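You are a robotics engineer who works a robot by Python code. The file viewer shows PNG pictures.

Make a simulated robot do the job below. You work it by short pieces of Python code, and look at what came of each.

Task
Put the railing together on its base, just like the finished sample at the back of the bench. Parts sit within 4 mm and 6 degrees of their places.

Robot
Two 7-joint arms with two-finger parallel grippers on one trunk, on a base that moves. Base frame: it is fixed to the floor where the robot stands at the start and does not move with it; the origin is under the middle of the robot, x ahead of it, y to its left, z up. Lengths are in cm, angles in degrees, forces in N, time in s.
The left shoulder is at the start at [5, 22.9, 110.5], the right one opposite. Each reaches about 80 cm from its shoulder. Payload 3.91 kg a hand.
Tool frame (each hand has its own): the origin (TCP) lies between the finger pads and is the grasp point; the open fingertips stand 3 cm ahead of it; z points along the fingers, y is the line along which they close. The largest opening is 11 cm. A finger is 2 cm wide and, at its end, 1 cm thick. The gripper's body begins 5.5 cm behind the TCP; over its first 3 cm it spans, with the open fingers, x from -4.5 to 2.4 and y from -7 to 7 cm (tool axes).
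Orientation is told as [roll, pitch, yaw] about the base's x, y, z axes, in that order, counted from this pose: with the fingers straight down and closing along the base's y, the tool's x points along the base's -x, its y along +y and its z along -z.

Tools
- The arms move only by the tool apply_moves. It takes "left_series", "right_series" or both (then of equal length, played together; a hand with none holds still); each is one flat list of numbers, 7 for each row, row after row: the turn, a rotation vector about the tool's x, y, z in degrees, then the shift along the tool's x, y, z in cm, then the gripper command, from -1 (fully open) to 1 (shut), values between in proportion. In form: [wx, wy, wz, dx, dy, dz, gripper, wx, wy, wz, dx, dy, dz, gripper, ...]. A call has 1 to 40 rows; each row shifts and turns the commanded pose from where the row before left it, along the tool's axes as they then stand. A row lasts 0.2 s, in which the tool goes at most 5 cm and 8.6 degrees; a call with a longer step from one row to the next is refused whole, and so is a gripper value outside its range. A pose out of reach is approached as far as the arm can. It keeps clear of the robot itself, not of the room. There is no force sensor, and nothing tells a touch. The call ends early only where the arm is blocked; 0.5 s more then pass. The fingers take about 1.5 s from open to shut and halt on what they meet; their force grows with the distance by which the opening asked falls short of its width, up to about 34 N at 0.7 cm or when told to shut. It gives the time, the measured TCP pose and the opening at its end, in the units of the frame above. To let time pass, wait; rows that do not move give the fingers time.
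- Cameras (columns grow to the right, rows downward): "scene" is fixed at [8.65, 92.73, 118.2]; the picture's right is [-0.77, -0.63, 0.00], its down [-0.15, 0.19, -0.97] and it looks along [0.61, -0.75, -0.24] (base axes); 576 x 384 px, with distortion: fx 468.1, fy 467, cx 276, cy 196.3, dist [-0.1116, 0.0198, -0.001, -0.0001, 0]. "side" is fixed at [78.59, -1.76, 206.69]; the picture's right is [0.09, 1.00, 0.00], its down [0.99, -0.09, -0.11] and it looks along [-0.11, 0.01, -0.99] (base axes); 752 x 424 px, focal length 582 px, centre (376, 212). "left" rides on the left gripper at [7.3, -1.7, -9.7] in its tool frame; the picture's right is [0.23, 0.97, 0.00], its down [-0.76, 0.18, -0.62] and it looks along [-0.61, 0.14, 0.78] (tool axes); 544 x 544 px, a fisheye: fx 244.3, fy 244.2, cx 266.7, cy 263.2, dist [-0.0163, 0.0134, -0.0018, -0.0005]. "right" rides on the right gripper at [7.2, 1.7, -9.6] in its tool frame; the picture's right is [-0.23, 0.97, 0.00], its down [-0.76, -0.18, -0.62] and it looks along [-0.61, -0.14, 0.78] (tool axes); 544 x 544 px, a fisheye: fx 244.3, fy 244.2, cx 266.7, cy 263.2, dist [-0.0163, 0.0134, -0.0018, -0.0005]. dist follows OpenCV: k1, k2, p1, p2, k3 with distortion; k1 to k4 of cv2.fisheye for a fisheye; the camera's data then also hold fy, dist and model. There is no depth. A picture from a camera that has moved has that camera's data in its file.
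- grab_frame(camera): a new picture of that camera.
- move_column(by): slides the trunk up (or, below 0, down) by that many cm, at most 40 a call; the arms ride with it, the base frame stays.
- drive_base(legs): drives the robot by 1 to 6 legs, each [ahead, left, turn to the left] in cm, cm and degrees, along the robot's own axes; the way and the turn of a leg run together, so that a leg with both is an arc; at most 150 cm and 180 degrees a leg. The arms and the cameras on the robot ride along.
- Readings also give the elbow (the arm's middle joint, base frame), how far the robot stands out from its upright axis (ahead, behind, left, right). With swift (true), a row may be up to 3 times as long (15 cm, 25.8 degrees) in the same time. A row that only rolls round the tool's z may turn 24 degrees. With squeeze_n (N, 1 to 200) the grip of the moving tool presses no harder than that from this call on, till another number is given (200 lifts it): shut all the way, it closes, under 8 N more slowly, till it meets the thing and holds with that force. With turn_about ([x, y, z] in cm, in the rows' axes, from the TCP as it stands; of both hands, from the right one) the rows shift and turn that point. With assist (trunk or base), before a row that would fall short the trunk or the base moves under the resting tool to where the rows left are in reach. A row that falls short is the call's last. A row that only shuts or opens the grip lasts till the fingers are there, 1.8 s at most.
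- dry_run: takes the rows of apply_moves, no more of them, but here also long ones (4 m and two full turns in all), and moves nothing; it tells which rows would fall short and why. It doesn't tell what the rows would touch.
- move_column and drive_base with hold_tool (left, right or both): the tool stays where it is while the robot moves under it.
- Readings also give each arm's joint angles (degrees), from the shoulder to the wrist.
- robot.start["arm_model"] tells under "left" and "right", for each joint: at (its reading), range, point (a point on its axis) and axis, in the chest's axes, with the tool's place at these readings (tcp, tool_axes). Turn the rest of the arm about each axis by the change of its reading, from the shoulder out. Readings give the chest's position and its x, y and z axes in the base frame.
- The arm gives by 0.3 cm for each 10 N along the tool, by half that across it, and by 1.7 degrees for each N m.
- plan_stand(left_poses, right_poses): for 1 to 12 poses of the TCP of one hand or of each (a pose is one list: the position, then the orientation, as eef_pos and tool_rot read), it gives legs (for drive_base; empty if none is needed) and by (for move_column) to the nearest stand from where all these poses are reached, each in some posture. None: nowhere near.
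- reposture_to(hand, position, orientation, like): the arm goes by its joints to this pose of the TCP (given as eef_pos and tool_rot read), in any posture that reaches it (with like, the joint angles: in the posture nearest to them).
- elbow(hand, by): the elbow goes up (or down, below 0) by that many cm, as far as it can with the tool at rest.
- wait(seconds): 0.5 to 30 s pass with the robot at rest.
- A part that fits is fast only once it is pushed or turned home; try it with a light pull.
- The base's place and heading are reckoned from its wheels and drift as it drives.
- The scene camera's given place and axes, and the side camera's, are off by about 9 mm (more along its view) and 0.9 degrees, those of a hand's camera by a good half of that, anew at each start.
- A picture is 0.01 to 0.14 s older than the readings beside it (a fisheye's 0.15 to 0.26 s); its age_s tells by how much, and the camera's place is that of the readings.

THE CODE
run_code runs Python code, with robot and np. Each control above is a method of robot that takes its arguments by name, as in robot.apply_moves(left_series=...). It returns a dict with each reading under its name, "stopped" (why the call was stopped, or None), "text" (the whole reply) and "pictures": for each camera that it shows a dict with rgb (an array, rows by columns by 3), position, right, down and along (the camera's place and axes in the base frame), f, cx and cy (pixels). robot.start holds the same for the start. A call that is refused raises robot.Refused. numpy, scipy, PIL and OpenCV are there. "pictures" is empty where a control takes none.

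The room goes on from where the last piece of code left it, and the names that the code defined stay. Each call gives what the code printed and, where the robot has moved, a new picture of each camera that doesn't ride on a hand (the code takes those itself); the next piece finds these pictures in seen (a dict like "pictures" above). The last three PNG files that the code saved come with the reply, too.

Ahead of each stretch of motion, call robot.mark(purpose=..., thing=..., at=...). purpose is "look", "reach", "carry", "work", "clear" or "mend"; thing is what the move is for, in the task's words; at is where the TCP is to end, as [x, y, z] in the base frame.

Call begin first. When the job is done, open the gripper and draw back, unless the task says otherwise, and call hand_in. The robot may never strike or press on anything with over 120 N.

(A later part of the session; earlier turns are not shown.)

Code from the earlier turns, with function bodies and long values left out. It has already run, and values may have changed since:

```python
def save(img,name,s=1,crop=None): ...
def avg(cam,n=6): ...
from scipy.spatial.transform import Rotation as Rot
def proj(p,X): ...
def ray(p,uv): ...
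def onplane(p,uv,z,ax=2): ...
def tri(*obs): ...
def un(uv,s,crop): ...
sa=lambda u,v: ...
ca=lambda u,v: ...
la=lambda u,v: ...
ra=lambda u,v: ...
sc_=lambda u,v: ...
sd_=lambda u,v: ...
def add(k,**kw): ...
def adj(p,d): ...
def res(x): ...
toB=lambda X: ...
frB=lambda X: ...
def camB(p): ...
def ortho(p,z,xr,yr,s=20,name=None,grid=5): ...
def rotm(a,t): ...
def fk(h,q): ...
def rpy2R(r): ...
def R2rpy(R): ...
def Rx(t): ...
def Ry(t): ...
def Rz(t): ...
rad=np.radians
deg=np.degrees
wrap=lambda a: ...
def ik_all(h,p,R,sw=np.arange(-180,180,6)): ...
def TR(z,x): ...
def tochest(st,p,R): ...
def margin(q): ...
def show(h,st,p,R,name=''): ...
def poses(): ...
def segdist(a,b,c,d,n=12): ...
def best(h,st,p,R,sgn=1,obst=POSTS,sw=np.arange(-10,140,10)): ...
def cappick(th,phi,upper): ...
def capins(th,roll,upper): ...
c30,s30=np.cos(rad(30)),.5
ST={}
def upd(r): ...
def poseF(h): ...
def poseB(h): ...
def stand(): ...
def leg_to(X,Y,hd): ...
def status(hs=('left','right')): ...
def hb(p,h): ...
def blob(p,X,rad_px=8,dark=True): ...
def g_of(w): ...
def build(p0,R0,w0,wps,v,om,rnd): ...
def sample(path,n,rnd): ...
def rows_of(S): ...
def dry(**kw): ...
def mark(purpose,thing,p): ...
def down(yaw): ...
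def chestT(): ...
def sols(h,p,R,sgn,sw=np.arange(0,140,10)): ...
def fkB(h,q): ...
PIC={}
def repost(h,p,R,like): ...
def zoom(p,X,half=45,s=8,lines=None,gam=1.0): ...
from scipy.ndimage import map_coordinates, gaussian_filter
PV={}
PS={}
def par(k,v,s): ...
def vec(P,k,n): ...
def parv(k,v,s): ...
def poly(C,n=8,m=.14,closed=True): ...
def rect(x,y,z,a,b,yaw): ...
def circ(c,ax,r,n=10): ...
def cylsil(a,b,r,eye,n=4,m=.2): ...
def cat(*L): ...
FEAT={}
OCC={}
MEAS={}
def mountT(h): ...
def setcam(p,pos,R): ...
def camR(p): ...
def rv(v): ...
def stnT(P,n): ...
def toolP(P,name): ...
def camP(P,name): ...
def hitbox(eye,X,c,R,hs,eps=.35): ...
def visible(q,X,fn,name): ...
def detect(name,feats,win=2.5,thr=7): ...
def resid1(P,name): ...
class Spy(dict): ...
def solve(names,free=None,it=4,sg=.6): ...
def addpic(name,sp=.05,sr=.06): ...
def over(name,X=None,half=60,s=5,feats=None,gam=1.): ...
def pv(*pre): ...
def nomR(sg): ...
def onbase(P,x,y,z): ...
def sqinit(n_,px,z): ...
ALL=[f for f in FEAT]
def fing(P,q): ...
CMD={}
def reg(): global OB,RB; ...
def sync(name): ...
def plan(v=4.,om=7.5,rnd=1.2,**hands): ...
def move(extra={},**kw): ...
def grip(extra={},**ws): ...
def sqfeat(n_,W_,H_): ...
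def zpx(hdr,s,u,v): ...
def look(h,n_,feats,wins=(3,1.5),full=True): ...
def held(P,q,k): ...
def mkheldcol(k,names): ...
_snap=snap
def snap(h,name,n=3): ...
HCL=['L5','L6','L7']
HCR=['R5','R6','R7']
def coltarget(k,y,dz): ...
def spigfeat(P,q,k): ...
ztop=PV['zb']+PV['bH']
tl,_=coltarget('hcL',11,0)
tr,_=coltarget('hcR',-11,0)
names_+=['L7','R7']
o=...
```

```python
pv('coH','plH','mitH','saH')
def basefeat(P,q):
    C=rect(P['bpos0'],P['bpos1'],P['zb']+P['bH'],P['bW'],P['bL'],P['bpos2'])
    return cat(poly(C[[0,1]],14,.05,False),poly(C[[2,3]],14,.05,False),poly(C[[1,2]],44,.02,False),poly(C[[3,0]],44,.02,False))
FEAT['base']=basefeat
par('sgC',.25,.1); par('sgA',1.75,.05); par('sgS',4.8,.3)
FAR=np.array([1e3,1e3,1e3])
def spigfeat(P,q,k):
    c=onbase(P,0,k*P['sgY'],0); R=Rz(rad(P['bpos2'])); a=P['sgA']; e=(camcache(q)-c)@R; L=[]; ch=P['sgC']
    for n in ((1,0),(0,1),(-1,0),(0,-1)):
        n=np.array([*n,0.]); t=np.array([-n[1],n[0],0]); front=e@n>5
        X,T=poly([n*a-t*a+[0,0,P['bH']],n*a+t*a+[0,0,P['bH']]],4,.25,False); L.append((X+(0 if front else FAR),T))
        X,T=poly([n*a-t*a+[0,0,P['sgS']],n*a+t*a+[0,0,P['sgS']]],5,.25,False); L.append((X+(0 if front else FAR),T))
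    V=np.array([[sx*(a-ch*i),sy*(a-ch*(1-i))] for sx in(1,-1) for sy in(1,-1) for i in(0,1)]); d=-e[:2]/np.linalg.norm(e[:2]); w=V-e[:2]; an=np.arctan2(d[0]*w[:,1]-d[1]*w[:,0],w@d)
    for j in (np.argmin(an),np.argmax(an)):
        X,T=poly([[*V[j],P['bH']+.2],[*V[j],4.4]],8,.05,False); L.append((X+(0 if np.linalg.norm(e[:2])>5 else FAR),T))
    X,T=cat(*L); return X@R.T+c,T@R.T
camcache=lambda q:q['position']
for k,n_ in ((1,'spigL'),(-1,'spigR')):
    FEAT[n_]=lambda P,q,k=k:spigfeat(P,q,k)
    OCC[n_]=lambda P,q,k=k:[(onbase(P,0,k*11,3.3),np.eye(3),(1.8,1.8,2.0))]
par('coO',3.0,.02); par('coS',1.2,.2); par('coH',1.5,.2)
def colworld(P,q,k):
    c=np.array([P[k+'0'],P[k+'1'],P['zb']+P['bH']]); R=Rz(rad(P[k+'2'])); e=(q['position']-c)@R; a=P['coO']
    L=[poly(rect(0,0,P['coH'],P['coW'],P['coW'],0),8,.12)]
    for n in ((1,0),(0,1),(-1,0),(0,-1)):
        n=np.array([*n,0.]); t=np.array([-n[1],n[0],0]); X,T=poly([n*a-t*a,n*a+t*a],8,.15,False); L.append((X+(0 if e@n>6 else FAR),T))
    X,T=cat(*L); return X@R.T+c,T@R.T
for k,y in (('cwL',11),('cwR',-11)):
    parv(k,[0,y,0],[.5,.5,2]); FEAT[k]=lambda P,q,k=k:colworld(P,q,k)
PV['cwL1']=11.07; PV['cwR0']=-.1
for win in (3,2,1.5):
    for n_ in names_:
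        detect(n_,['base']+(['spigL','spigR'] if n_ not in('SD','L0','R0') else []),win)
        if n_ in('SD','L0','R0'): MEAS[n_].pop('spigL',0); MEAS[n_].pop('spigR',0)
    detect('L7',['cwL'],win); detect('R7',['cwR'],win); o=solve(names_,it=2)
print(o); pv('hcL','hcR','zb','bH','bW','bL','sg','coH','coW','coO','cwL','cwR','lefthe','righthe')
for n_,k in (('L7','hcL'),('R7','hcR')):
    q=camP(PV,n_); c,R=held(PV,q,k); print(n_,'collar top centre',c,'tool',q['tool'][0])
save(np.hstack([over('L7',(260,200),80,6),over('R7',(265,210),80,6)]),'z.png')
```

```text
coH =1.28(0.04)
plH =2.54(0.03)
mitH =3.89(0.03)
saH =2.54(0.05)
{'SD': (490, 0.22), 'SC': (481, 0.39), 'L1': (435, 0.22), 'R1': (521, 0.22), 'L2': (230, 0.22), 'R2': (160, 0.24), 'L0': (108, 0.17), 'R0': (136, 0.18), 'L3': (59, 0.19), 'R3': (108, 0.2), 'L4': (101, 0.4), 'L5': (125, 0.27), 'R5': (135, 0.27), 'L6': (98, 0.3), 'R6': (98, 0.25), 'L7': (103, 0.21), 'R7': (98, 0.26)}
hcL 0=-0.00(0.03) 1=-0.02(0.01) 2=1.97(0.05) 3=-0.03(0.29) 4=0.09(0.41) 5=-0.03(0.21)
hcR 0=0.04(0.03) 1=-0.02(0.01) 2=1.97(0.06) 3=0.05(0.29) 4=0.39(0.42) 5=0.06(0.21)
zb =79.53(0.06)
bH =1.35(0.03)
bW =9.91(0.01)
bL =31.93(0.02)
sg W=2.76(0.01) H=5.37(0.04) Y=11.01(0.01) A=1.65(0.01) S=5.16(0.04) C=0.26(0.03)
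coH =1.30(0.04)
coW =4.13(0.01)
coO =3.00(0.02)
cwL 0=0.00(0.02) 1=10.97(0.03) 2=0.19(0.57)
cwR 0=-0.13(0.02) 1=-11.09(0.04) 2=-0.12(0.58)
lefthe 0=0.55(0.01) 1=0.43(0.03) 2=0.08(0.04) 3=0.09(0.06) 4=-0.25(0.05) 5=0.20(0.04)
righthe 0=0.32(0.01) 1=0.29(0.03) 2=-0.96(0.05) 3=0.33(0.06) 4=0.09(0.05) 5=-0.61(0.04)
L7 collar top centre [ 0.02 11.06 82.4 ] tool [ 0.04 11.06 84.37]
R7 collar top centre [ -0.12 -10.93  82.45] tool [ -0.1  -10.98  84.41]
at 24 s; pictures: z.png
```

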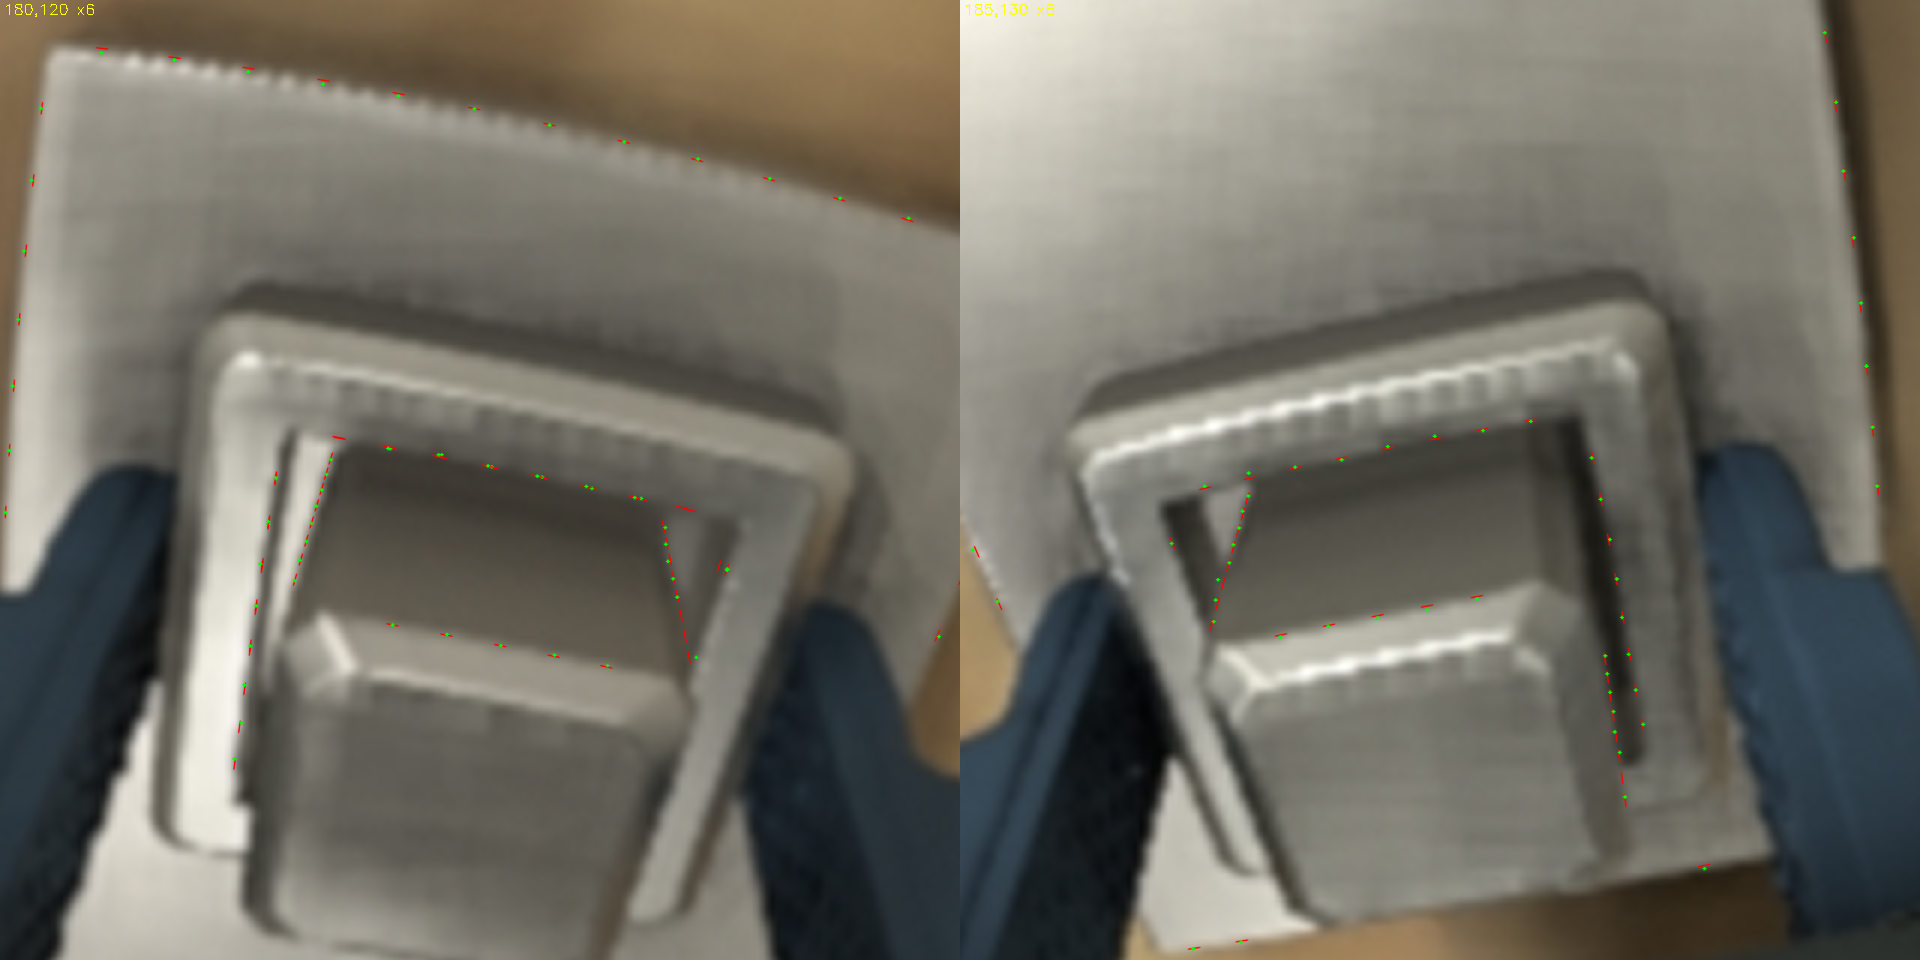

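```python
def htool(name):
    q=camP(PV,name); t,R=q['tool']; return setcam(q,(q['position']-t)@R,R.T@q['R'])
def profile(q,A,B,n=21):
    X=np.linspace(A,B,n); uv=proj(q,X); g=q['rgb'].astype(float).mean(2); return X,map_coordinates(g,[uv[:,1],uv[:,0]],order=1)
for n_,k in (('L5','hcL'),('R5','hcR')):
    q=htool(n_); v=vec(PV,k,6)
    zs=np.arange(1.6,4.0,.1); pr=np.mean([profile(q,[v[0]-2.08,y,zs[0]],[v[0]-2.08,y,zs[-1]],len(zs))[1] for y in (-1,-.5,0,.5,1)],0); print(n_,'far inner',dict(zip(zs.round(1).tolist(),pr.round(0).astype(int).tolist())))
for n_,k in (('L5','hcL'),('R5','hcR'),('L7','hcL'),('R7','hcR')):
    q=htool(n_); v=vec(PV,k,6)
    zs=np.arange(1.6,4.0,.1); pr=np.mean([profile(q,[v[0]+3,y,zs[0]],[v[0]+3,y,zs[-1]],len(zs))[1] for y in (-2.3,-2,2,2.3)],0); print(n_,'near outer',dict(zip(zs.round(1).tolist(),pr.round(0).astype(int).tolist())))
for h,n_ in (('left','L7'),('right','R7')):
    p=avg(h,3); print(p['position']-PIC[n_]['position'],np.abs(p['rgb'].astype(float)-PIC[n_]['rgb'])[120:280,180:340].mean())
for n_ in ('L2','L3','L4','L5','L6','L7','R2','R3','R5','R6','R7'):
    p=PIC[n_]; h=p['hand']; t,R=toolP(PV,n_); S=p['ST']; A=np.array(S['chest axes']).T
    f=A@fk(h,S[h+'_joint angles'])[0]+S['chest position']
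    print(n_,'cam',toB(p['T'][0])-t,'read',toB(S[h+'_eef_pos'])-t,'fk',toB(f)-t)
```

```text
L5 far inner {1.6: 217, 1.7: 219, 1.8: 215, 1.9: 187, 2.0: 137, 2.1: 96, 2.2: 82, 2.3: 80, 2.4: 80, 2.5: 79, 2.6: 78, 2.7: 77, 2.8: 76, 2.9: 75, 3.0: 74, 3.1: 72, 3.2: 81, 3.3: 107, 3.4: 138, 3.5: 156, 3.6: 163, 3.7: 165, 3.8: 166, 3.9: 169}
R5 far inner {1.6: 178, 1.7: 180, 1.8: 184, 1.9: 171, 2.0: 138, 2.1: 100, 2.2: 81, 2.3: 78, 2.4: 79, 2.5: 78, 2.6: 77, 2.7: 76, 2.8: 76, 2.9: 75, 3.0: 74, 3.1: 72, 3.2: 73, 3.3: 79, 3.4: 90, 3.5: 98, 3.6: 98, 3.7: 98, 3.8: 110, 3.9: 135}
L5 near outer {1.6: 150, 1.7: 150, 1.8: 149, 1.9: 147, 2.0: 140, 2.1: 130, 2.2: 117, 2.3: 107, 2.4: 101, 2.5: 99, 2.6: 99, 2.7: 99, 2.8: 99, 2.9: 100, 3.0: 101, 3.1: 106, 3.2: 111, 3.3: 117, 3.4: 121, 3.5: 123, 3.6: 124, 3.7: 123, 3.8: 122, 3.9: 121}
R5 near outer {1.6: 160, 1.7: 161, 1.8: 159, 1.9: 153, 2.0: 142, 2.1: 128, 2.2: 115, 2.3: 108, 2.4: 105, 2.5: 104, 2.6: 104, 2.7: 104, 2.8: 104, 2.9: 104, 3.0: 107, 3.1: 111, 3.2: 120, 3.3: 127, 3.4: 132, 3.5: 134, 3.6: 136, 3.7: 137, 3.8: 137, 3.9: 137}
L7 near outer {1.6: 142, 1.7: 142, 1.8: 142, 1.9: 140, 2.0: 132, 2.1: 119, 2.2: 101, 2.3: 86, 2.4: 76, 2.5: 72, 2.6: 70, 2.7: 69, 2.8: 68, 2.9: 67, 3.0: 67, 3.1: 71, 3.2: 75, 3.3: 80, 3.4: 85, 3.5: 88, 3.6: 90, 3.7: 90, 3.8: 91, 3.9: 93}
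R7 near outer {1.6: 159, 1.7: 160, 1.8: 157, 1.9: 150, 2.0: 136, 2.1: 117, 2.2: 100, 2.3: 88, 2.4: 81, 2.5: 79, 2.6: 78, 2.7: 77, 2.8: 76, 2.9: 75, 3.0: 77, 3.1: 82, 3.2: 91, 3.3: 99, 3.4: 105, 3.5: 108, 3.6: 110, 3.7: 113, 3.8: 115, 3.9: 116}
[0. 0. 0.] 0.7010286458333334
[0. 0. 0.] 1.6562369791666667
L2 cam [ 0.09 -0.07  0.07] read [ 0.11  0.07 -0.05] fk [0.15 0.08 0.08]
L3 cam [ 0.05  0.1  -0.02] read [ 0.01 -0.05  0.07] fk [ 0.16 -0.11  0.1 ]
L4 cam [-0.01 -0.09 -0.05] read [ 0.04  0.02 -0.12] fk [ 0.1  -0.05  0.03]
L5 cam [-0.03  0.03 -0.1 ] read [0.03 0.06 0.04] fk [ 0.07 -0.04 -0.05]
L6 cam [-0.01 -0.07  0.05] read [ 0.   -0.08 -0.06] fk [ 0.01 -0.02 -0.08]
L7 cam [ 0.13  0.08 -0.  ] read [ 0.2  -0.04  0.21] fk [ 0.09 -0.17 -0.05]
R2 cam [-0.    0.05  0.15] read [-0.03 -0.11 -0.03] fk [-0.02 -0.04  0.03]
R3 cam [ 0.05  0.02 -0.06] read [-0.08  0.08 -0.24] fk [ 0.03  0.02 -0.16]
R5 cam [-0.1   0.06 -0.16] read [-0.12 -0.03 -0.19] fk [-0.12  0.04 -0.16]
R6 cam [ 0.06 -0.01  0.06] read [ 0.02 -0.   -0.07] fk [ 0.   -0.04 -0.03]
R7 cam [ 0.12 -0.12  0.05] read [ 0.03 -0.18 -0.03] fk [-0.01 -0.21 -0.11]
at 24 s; pictures: none, as the robot has not moved
```

```python
def fixed(cam,name,n=6):
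    p=avg(cam,n); p['cam']={'side':'camSD','scene':'camSC'}[cam]; p['name']=name; PIC[name]=p; addpic(name); return camP(PV,name)
q=fixed('scene','SC2',10); q2=fixed('side','SD2',10)
def sq(c,a,z,yaw=0): 
    C=rect(c[0],c[1],z,2*a,2*a,yaw); return np.vstack([C,C[:1]])
ims=[]
for qq,hf,s_ in ((q,24,10),(q2,24,10)):
  for y in (11,-11):
    ims.append(zoom(qq,(0,y,82.5),hf,s_,[(sq((0,y),3,81.05),(255,0,0)),(sq((0,y),2.07,82.38),(0,255,0)),(sq((0,y),1.65,84.7),(0,0,255))]))
save(np.hstack(ims),'z.png')
```

```text
at 24 s; pictures: z.png
```

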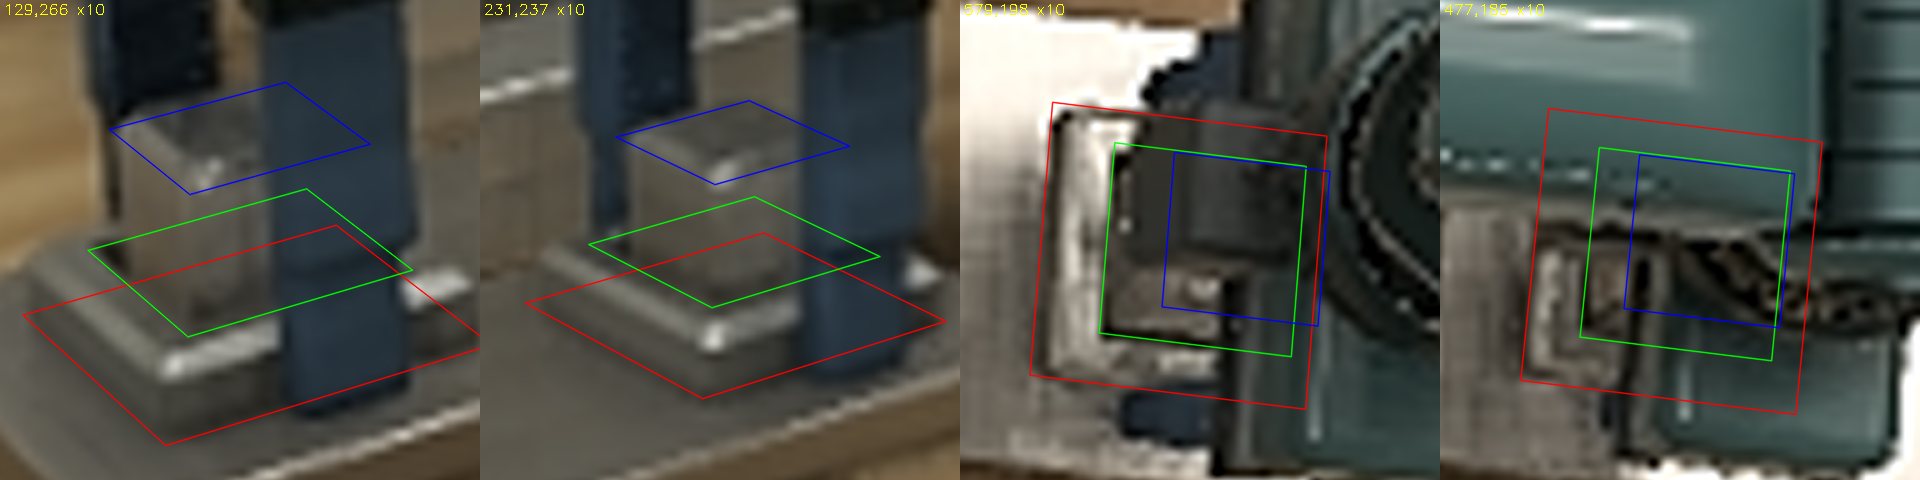

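```python
mark('carry','right collar centred round its spigot',CMD['right'][0])
move(v=.3,right=[(CMD['right'][0]+[.08,-.02,.17],None,None)])
def quick(h,n_,feats,free=(),wins=(3,1.5),sp=.09,keep=True):
    snap(h,n_); addpic(n_,sp,.08)
    if keep: names_.append(n_)
    for win in wins: detect(n_,feats,win); o=solve([n_],[n_+'n']+list(free),it=2)
    print(n_,o.get(n_),'n',vec(PV,n_+'n',6),{k:len(m) for k,m in MEAS[n_].items()})
HCR+=['R8','R9']; HCL+=['L8']
quick('right','R8',ALL+['hcR'])
q=camP(PV,'R8'); c,R=held(PV,q,'hcR'); print('collar top centre',c,R[:,0].round(3).tolist(),'tool',q['tool'][0])
```

```text
right rows 2 err [-0.16 -0.1   0.04] [ 0.   0.  -0.1] w 5.93
R8 (97, 0.23) n [-0.08  0.05 -0.07 -0.    0.01  0.01] {'base': 40, 'spigR': 17, 'mit1': 9, 'mit2': 12, 'bench': 2, 'hcR': 17}
collar top centre [ -0.07 -11.    82.42] [0.002, 1.0, 0.008] tool [ -0.05 -11.05  84.39]
at 24 s; pictures: scene, side
```

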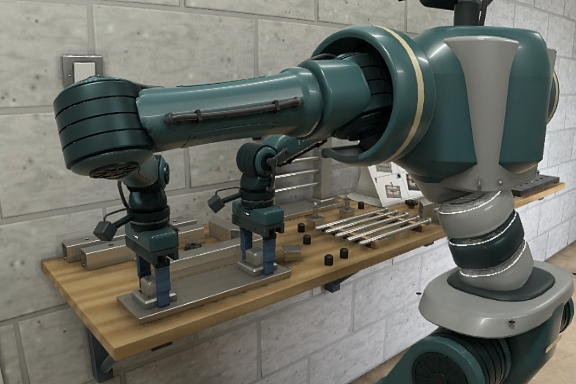

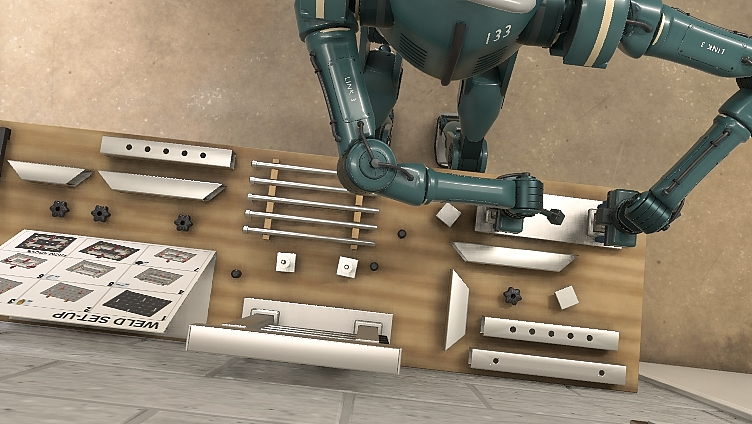

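```python
move(v=.3,right=[(CMD['right'][0]+[.08,0,0],None,None)])
mark('clear','collars',CMD['right'][0])
grip(left=7.6,right=7.6)
HCR.remove('R9'); HCL.remove('L8')
par('coT',2.87,.01)
def colworld(P,q,k):
    c=np.array([P[k+'0'],P[k+'1'],P['zb']]); R=Rz(rad(P[k+'2'])); X,T=poly(rect(0,0,P['coT'],P['coW'],P['coW'],0),8,.12); return X@R.T+c,T@R.T
for n_ in ('L7','R7'): MEAS[n_].pop('cwL',0); MEAS[n_].pop('cwR',0)
COLDONE=[]
def occcol(P,q,k):
    if q.get('name') in EARLY: return []
    c=np.array([P[k+'0'],P[k+'1'],P['zb']+2.2]); return [(c+[a*2.55,b*2.55,0],np.eye(3),(.55 if a else 3.1,.55 if b else 3.1,.7)) for a,b in((1,0),(-1,0),(0,1),(0,-1))]
EARLY=list(PIC)
for k in ('cwL','cwR'): OCC[k]=lambda P,q,k=k:occcol(P,q,k)
PV['cwR0']=0; PV['cwR1']=-11; PV['cwL1']=11.03
quick('left','L8',ALL+['cwL'],['cwL']); quick('right','R9',ALL+['cwR'],['cwR']); pv('cwL','cwR')
save(np.hstack([over('L8',(260,200),80,5),over('R9',(265,210),80,5)]),'z.png')
```

```text
right rows 1 err [ 0.04 -0.13  0.19] [ 0.1 -0.  -0.1] w 5.93
left w 7.59 err [0.42 0.08 0.34]
right w 7.64 err [ 0.12 -0.14  0.17]
L8 (96, 0.27) n [ 0.04  0.04 -0.11  0.01  0.05 -0.01] {'base': 30, 'spigL': 19, 'plug2': 6, 'holepostB': 16, 'bench': 13, 'cwL': 12}
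R9 (95, 0.2) n [ 0.   -0.09 -0.05  0.    0.09  0.09] {'base': 41, 'spigR': 15, 'mit1': 8, 'mit2': 13, 'bench': 2, 'cwR': 16}
cwL 0=0.03(0.02) 1=11.05(0.02) 2=0.37(0.67)
cwR 0=0.07(0.02) 1=-11.06(0.02) 2=-0.30(0.52)
at 25 s; pictures: scene, side, z.png
```

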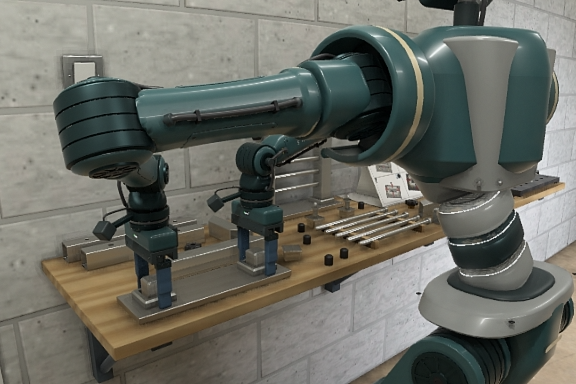

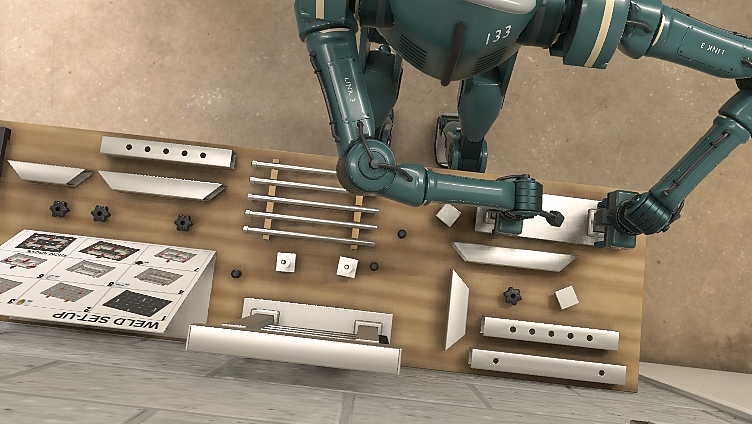

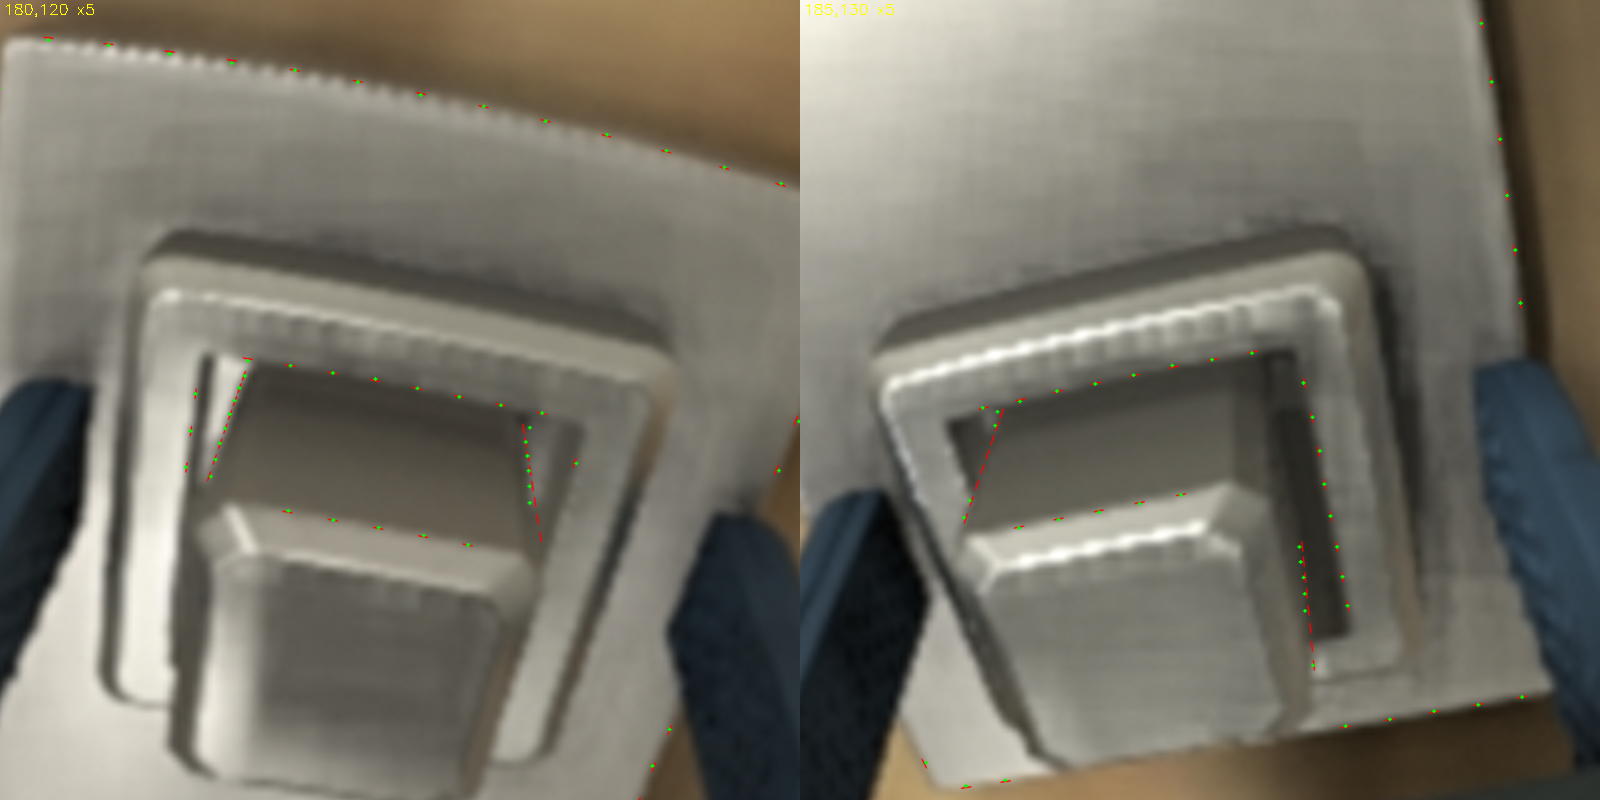

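```python
for n_ in ('L5','L6','L7','L8','R5','R6','R7','R8','R9'):
    S=PIC[n_]['ST']; h=PIC[n_]['hand']; print(n_,toolP(PV,n_)[0],S[h+'_joint angles'],S['chest position'])
reg(); sync('L8'); sync('R9'); zb=PV['zb']
def postgrasp(n_,sgn,th=30,along=1.0,up=.6):
    yaw=Rz(rad(PV[n_+'2'])); R=yaw@TR((0,sgn*np.sin(rad(th)),-np.cos(rad(th))),(0,sgn,0)); p=np.array([PV[n_+'0'],PV[n_+'1'],PV['zb']+2+up])+yaw@[0,sgn*along,0]; return p,R
pB,RBg=postgrasp('postB',1); pA,RAg=postgrasp('postA',-1)
Rmid=down(0)
kwL=[(CMD['left'][0]+[0,0,7],None,None),(pB+[-3,0,9],RBg,6.2),(pB-7*RBg[:,2],None,None)]
kwR=[(CMD['right'][0]+[0,0,7],None,None),((-1,-45,96),down(0),None),(pA-8*RAg[:,2]+[0,2,2],RAg,6.2),(pA-7*RAg[:,2],None,None)]
RputL=TR((0,-c30,-s30),(0,0,-1)); RputR=TR((0,c30,-s30),(0,0,-1))
dry(left=kwL+[(pB,None,None),(pB+[0,0,8],None,None),((12,8,104),Rx(rad(-50))@RBg,None),((0,11.6,102),RputL,None),((0,11.6,94),None,None)],
    right=kwR+[(pA,None,None),(pA+[0,0,8],None,None),((-3,-60,102),Rx(rad(60))@RAg,None),((0,-11.6,102),RputR,None),((0,-11.6,94),None,None)]);
```

```text
L5 [-0.01 11.13 89.22] [65.4, 86.8, -80.0, 119.7, 81.7, -78.0, -56.3] [30.65, 18.5, 115.9]
L6 [ 0.03 11.01 84.54] [60.3, 84.0, -83.2, 116.9, 76.3, -71.3, -55.0] [30.62, 18.5, 115.91]
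L7 [ 0.04 11.06 84.37] [60.2, 83.7, -83.2, 116.4, 76.4, -71.2, -55.3] [30.52, 18.36, 115.88]
L8 [ 0.39 11.03 84.36] [60.2, 83.6, -83.1, 116.2, 76.4, -71.0, -55.9] [30.77, 18.45, 115.92]
R5 [  0.09 -11.07  89.11] [88.7, -16.3, -103.6, 78.4, -88.6, 76.7, 5.1] [30.65, 18.5, 115.9]
R6 [ -0.15 -10.93  84.39] [83.9, -17.6, -108.0, 75.3, -91.7, 72.9, 3.9] [30.62, 18.5, 115.91]
R7 [ -0.1  -10.98  84.41] [83.8, -17.4, -108.0, 75.3, -91.7, 72.8, 4.1] [30.52, 18.36, 115.88]
R8 [ -0.05 -11.05  84.39] [83.8, -17.4, -108.0, 75.1, -91.6, 72.9, 4.0] [30.52, 18.35, 115.86]
R9 [  0.36 -11.13  84.39] [83.9, -17.3, -108.0, 74.8, -91.6, 72.9, 3.5] [30.77, 18.45, 115.92]
dry 40 every row is in reach
at 25 s; pictures: scene, side
```

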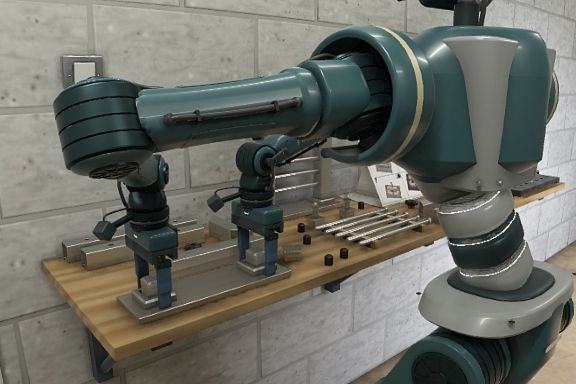

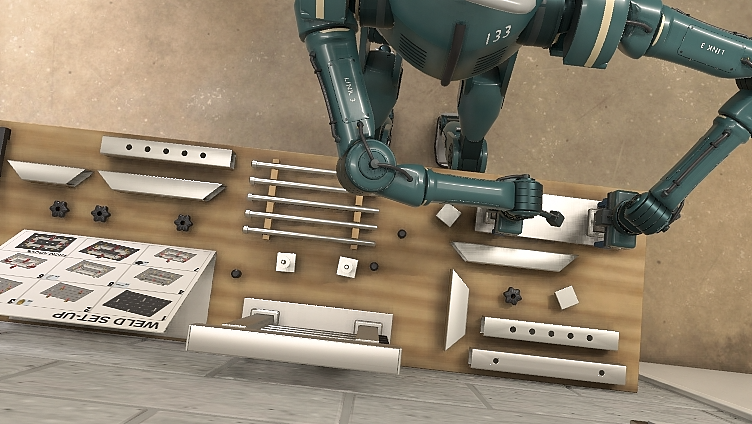

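```python
q=htool('L2'); print('finger step',onplane(q,zpx((125,174),6,30,232),1.1,0),onplane(q,zpx((125,174),6,100,222),1.0,0),onplane(q,zpx((305,208),6,925-480,308),1.1,0))
LOG=[]
_upd=upd
def upd(r):
    _upd(r); LOG.append((ST['time'],*ST['chest position'])); return r
kwL=[(CMD['left'][0]+[0,0,7],None,None),(pB-9*RBg[:,2]+[-2,0,1],RBg,5.4),(pB-7*RBg[:,2],None,None)]
kwR=[(CMD['right'][0]+[0,0,7],None,None),((-1,-45,96),down(0),None),(pA-8*RAg[:,2]+[0,2,2],RAg,6.2),(pA-7*RAg[:,2],None,None)]
mark('reach','posts',pA-7*RAg[:,2])
move(left=kwL,right=kwR,v=4.3,om=7.8); status()
quick('left','L9',ALL+['cwL','fing']); quick('right','R10',ALL+['fing'])
save(np.hstack([over('L9',(272,170),160,3),over('R10',(272,170),160,3)]),'z.png'); print(LOG)
```

```text
finger step [ 1.1  -6.65 -0.15] [ 1.   -6.22  0.35] [ 1.1   6.52 -0.1 ]
left rows 29 err [-0.12  0.06 -0.43] [-0.4   0.17  0.46] w 5.45
right rows 29 err [-0.1  -0.15 -0.24] [ 0.2  -0.52 -0.03] w 6.18
left [24.54 -0.84 87.76] z [-0.014, 0.494, -0.869] x [-0.018, 0.869, 0.494] w 5.45 q [78, 24, -90, 59, 60, -98, -52] elb [ -0.   5. 110.]
right [ -3.74 -81.77  87.95] z [0.013, -0.497, -0.868] x [0.005, -0.868, 0.497] w 6.18 q [97, 97, -120, 119, -129, 84, 119] elb [-31. -82. 115.]
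stand [-33.83 -28.25   0.2  115.67] t 31.3
L9 (138, 0.42) n [ 0.08 -0.13 -0.05  0.03 -0.01  0.07] {'base': 21, 'plug2': 24, 'mit1': 13, 'holepostB': 32, 'holerail': 8, 'bench': 6, 'fing': 34}
R10 (80, 0.44) n [ 0.02 -0.14  0.02 -0.05  0.02  0.02] {'sad1': 14, 'holepostA': 29, 'bench': 3, 'fing': 34}
[(31.3, 30.63, 18.5, 115.67)]
at 31 s; pictures: scene, side, z.png
```

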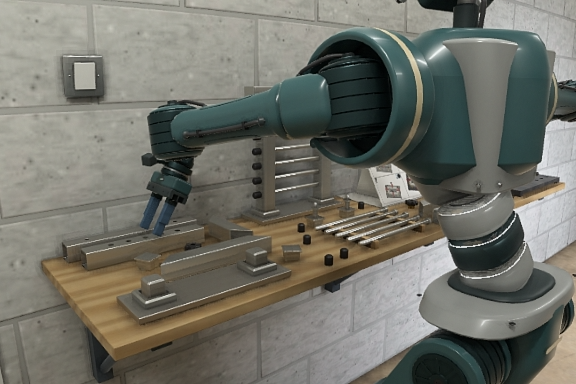

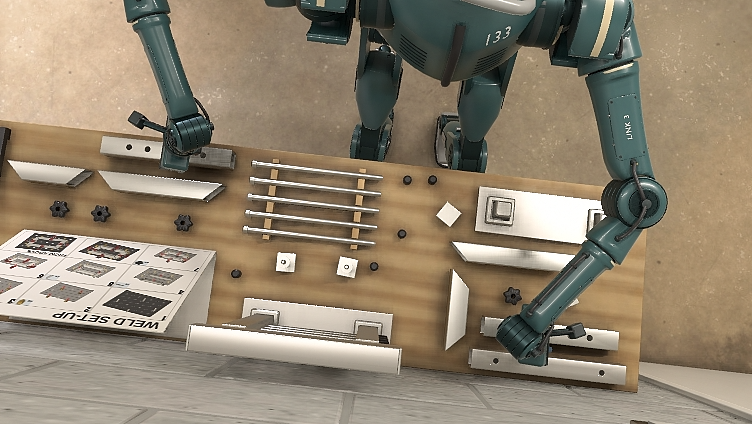

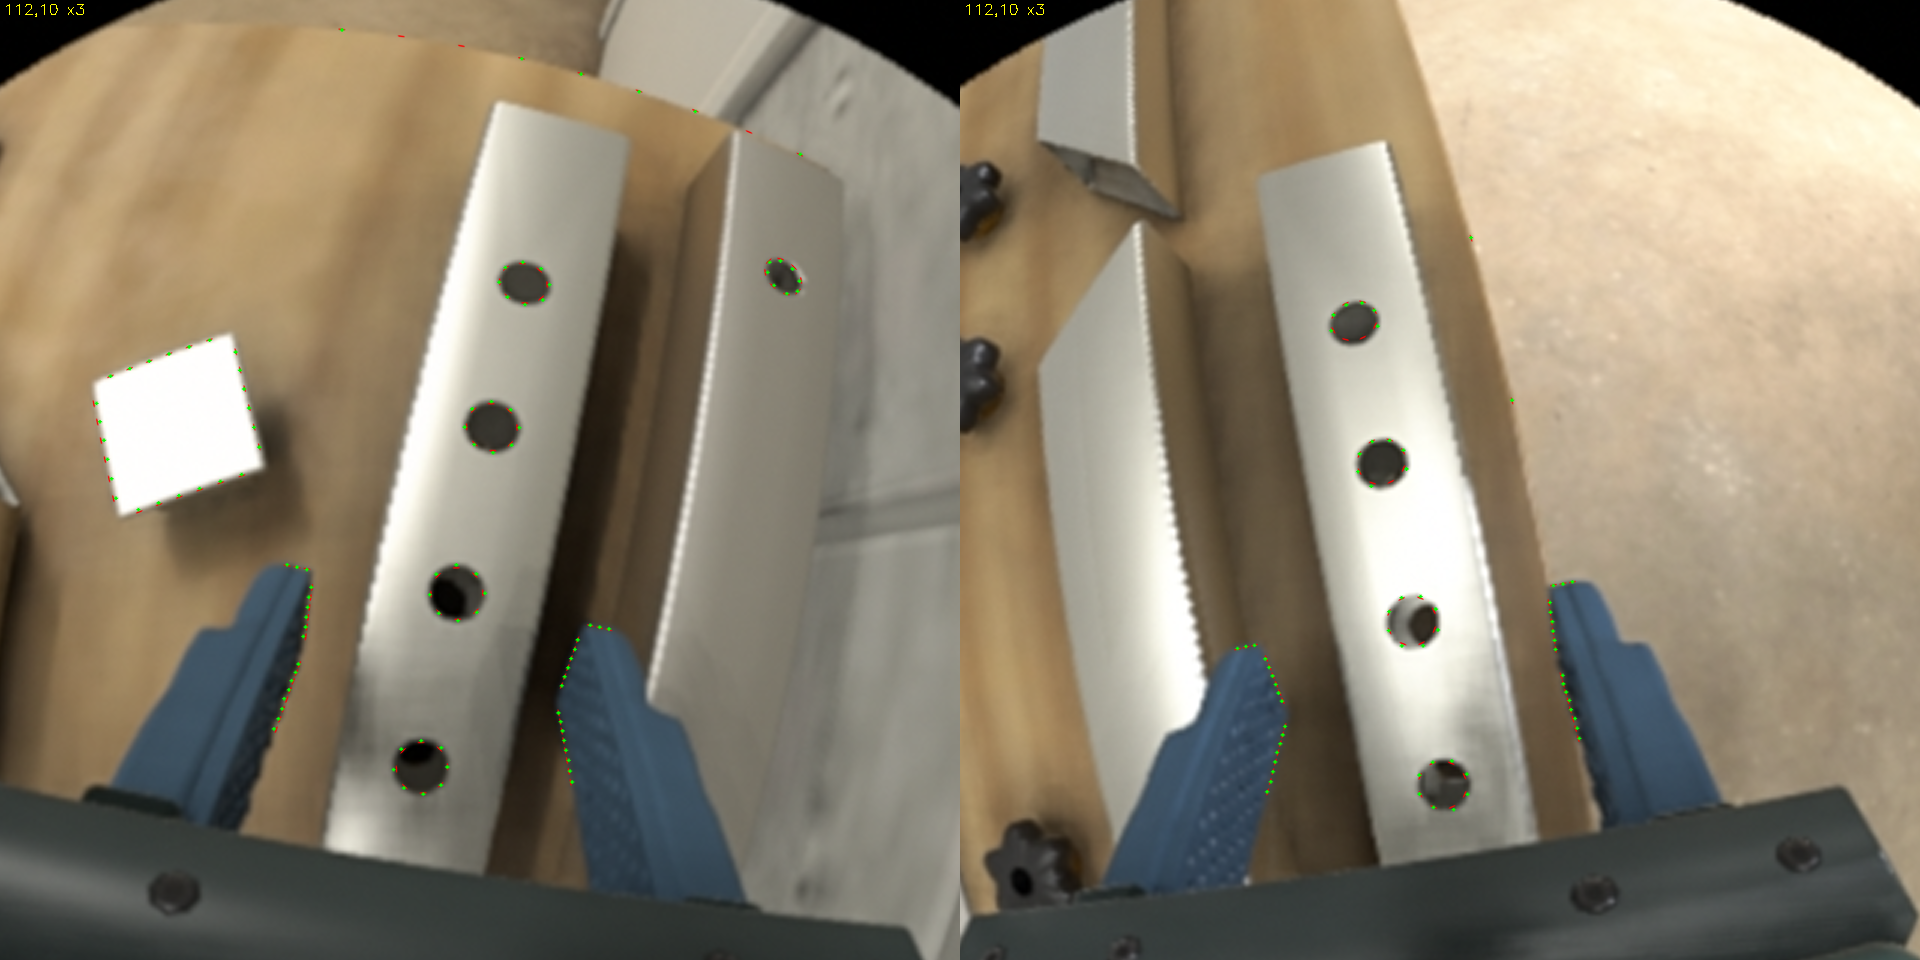

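```python
for n_,L_ in (('postA',14),('postB',14),('rail',16)):
    parv('e'+n_,[L_,L_],.5)
    def f(P,q,n_=n_):
        R=Rz(rad(P[n_+'2'])); c=np.array([P[n_+'0'],P[n_+'1'],P['zb']+P['tuH']])
        X,T=cat(poly([(-1.7,P['e'+n_+'0'],0),(1.7,P['e'+n_+'0'],0)],6,.05,False),poly([(-1.7,-P['e'+n_+'1'],0),(1.7,-P['e'+n_+'1'],0)],6,.05,False)); return X@R.T+c,T@R.T
    FEAT['end'+n_]=f
ENDS=['endpostA','endpostB','endrail']
for n_ in names_:
    for k in range(6): PS[n_+'n%d'%k]=(.07 if k<3 else .08) if 'hand' in PIC[n_] else 0
MEAS['R10'].pop('sad1',0)
for win in (2.5,1.5):
    for n_ in ('SD','L1','R1','L9','R10'): detect(n_,ENDS,win)
    for n_ in ('L9','R10'): detect(n_,['holepostA','holepostB','plug2','base'],win)
    o=solve(names_,it=2)
print(o); pv('epost','erail','post','rail','zb','tuH','hoR','lefthe','righthe','stn1_','L9n','R10n','plug','plH','cw')
q2=fixed('side','SD3',6); names_.append('SD3'); detect('SD3',['cwR','base'],2); solve(['SD3'],['cwR'],2); pv('cwR')
reg(); sync('L9'); sync('R10'); print(CMD['left'][0],CMD['right'][0])
```

```text
{'SD': (526, 0.21), 'SC': (481, 0.4), 'L1': (445, 0.22), 'R1': (549, 0.22), 'L2': (230, 0.22), 'R2': (160, 0.21), 'L0': (108, 0.14), 'R0': (136, 0.19), 'L3': (59, 0.18), 'R3': (108, 0.2), 'L4': (101, 0.38), 'L5': (125, 0.29), 'R5': (135, 0.27), 'L6': (98, 0.28), 'R6': (98, 0.2), 'L7': (88, 0.24), 'R7': (98, 0.23), 'R8': (97, 0.21), 'L8': (96, 0.24), 'R9': (95, 0.17), 'L9': (149, 0.29), 'R10': (75, 0.27)}
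epost A0=14.06(0.05) A1=13.96(0.04) B0=14.02(0.03) B1=13.99(0.06)
erail 0=16.03(0.05) 1=16.00(0.06)
post A0=-3.63(0.05) A1=-84.03(0.06) A2=0.73(0.14) B0=24.61(0.02) B1=1.59(0.02) B2=0.68(0.13)
rail 0=31.39(0.04) 1=1.67(0.03) 2=0.61(0.19)
zb =79.60(0.05)
tuH =4.04(0.03)
hoR =0.60(0.00)
lefthe 0=0.55(0.01) 1=0.45(0.03) 2=0.04(0.04) 3=0.12(0.06) 4=-0.25(0.04) 5=0.20(0.04)
righthe 0=0.32(0.01) 1=0.31(0.03) 2=-1.02(0.04) 3=0.35(0.06) 4=0.09(0.05) 5=-0.63(0.04)
stn1_ 0=-0.39(0.02) 1=-0.77(0.02) 2=0.09(0.04)
L9n 0=0.07(0.03) 1=-0.10(0.03) 2=-0.03(0.03) 3=0.03(0.07) 4=-0.03(0.07) 5=0.04(0.06)
R10n 0=0.03(0.05) 1=-0.04(0.06) 2=0.08(0.04) 3=-0.02(0.08) 4=-0.00(0.08) 5=0.01(0.07)
plug 10=2.20(0.02) 11=-22.15(0.02) 12=-32.87(0.52) 20=16.75(0.02) 21=4.70(0.02) 22=27.74(0.41)
plH =2.54(0.03)
cw L0=0.03(0.02) L1=11.05(0.02) L2=0.36(0.67) R0=0.07(0.02) R1=-11.07(0.03) R2=-0.30(0.52)
cwR 0=0.09(0.05) 1=-11.11(0.06) 2=-0.40(1.41)
[24.4  -0.99 87.81] [ -3.73 -81.79  88.03]
at 31 s; pictures: none, as the robot has not moved
```

```python
pB,RBg=postgrasp('postB',1); pA,RAg=postgrasp('postA',-1)
mark('reach','posts',pA)
move(v=2,left=[(pB-5*RBg[:,2],RBg,None),(pB,None,None)],right=[(pA-5*RAg[:,2],RAg,None),(pA,None,None)])
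quick('left','L10',['holepostB','endpostB','holerail','endrail','plug2','bench','fing']); quick('right','R11',['holepostA','endpostA','bench','fing'])
for n_,p,R in (('L10',pB,RBg),('R11',pA,RAg)):
    t,Rr=toolP(PV,n_); print(t-p,deg(Rot.from_matrix(Rr@R.T).as_rotvec()))
save(np.hstack([over('L10',(272,170),160,2),over('R11',(272,170),160,2)]),'z.png'); print(LOG[-1])
```

```text
left rows 6 err [ 0.14 -0.44  0.82] [-0.6  -0.01 -0.39] w 5.42
right rows 6 err [-0.06  0.73  1.05] [ 0.2   0.   -0.04] w 6.18
L10 (81, 0.5) n [-0.11 -0.16  0.12  0.05 -0.02  0.03] {'holepostB': 18, 'endpostB': 6, 'holerail': 8, 'endrail': 5, 'plug2': 23, 'bench': 4, 'fing': 17}
R11 (59, 0.29) n [-0.06 -0.14  0.01 -0.01  0.    0.02] {'holepostA': 23, 'endpostA': 6, 'bench': 3, 'fing': 27}
[ 0.07 -0.45  0.93] [-0.56  0.02 -0.2 ]
[-0.14  0.59  0.93] [ 0.31  0.08 -0.03]
(32.8, 30.32, 18.8, 115.84)
at 33 s; pictures: scene, side, z.png
```

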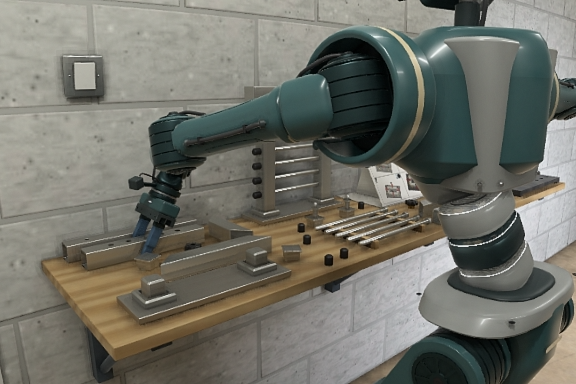

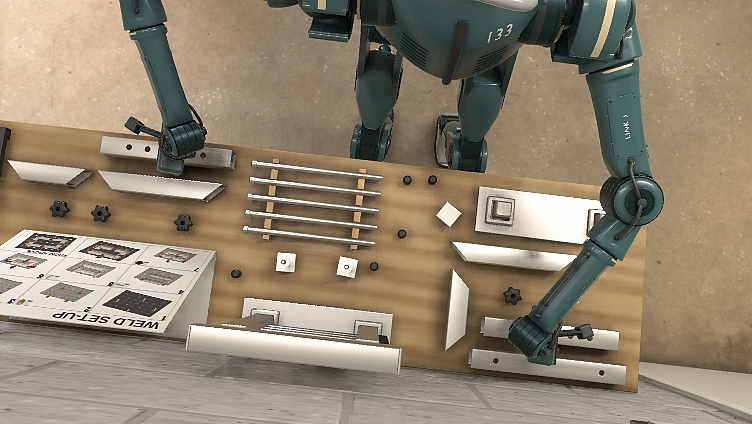

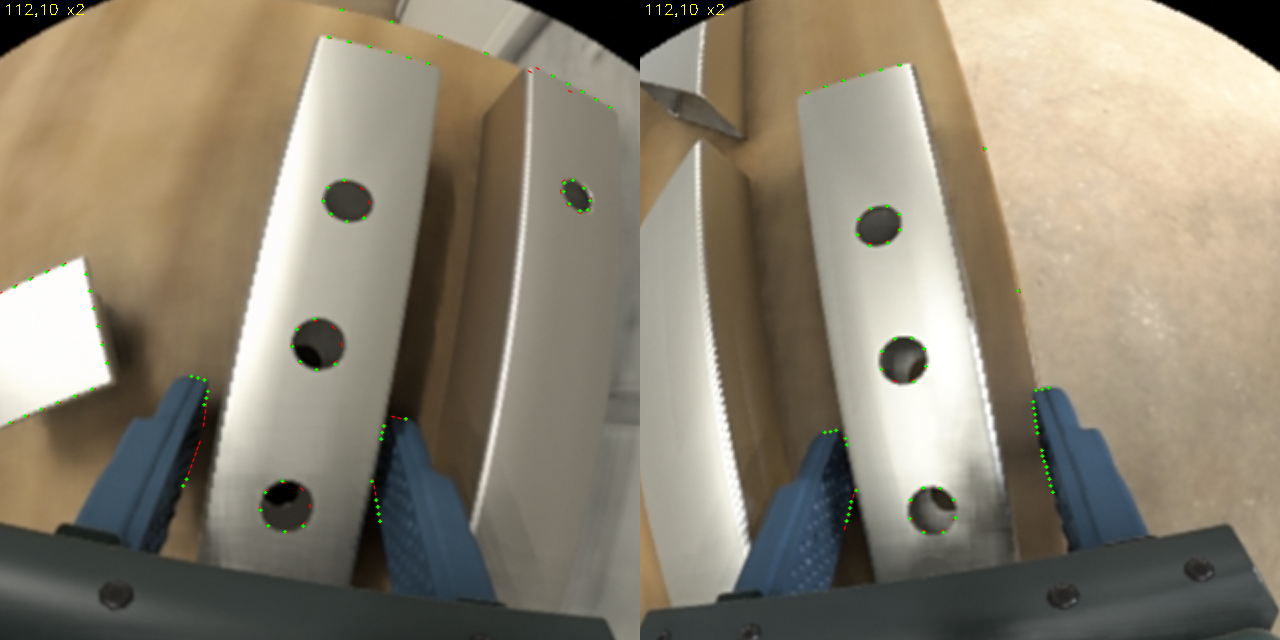

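```python
mark('mend','posts (fingertips off the bench)',pA-1.4*RAg[:,2])
move(v=1,left=[(pB-1.4*RBg[:,2],None,None)],right=[(pA-1.4*RAg[:,2],None,None)])
print(LOG[-1])
quick('left','L11',['holepostB','endpostB','holerail','endrail','plug2','bench','fing']); quick('right','R12',['holepostA','endpostA','bench','fing'])
for n_,h in (('L11','left'),('R12','right')):
    t,Rr=toolP(PV,n_); print(t,t-CMD[h][0],deg(Rot.from_matrix(Rr@CMD[h][1].T).as_rotvec()))
```

```text
left rows 3 err [0.11 0.06 0.03] [-0.    0.43 -0.04] w 5.45
right rows 3 err [-0.1   0.14 -0.3 ] [ 0.2   0.18 -0.04] w 6.18
(33.7, 30.65, 18.54, 115.73)
L11 (92, 0.47) n [ 0.08 -0.05 -0.13 -0.01  0.    0.01] {'holepostB': 24, 'endpostB': 6, 'holerail': 8, 'endrail': 5, 'plug2': 24, 'bench': 4, 'fing': 21}
R12 (53, 0.29) n [ 0.04 -0.12 -0.1   0.03 -0.    0.03] {'holepostA': 15, 'endpostA': 6, 'bench': 3, 'fing': 29}
[24.68  1.95 83.32] [ 0.08  0.06 -0.1 ] [ 0.    0.42 -0.06]
[ -3.71 -84.25  83.23] [-0.08  0.08 -0.18] [0.17 0.21 0.02]
at 34 s; pictures: scene, side
```

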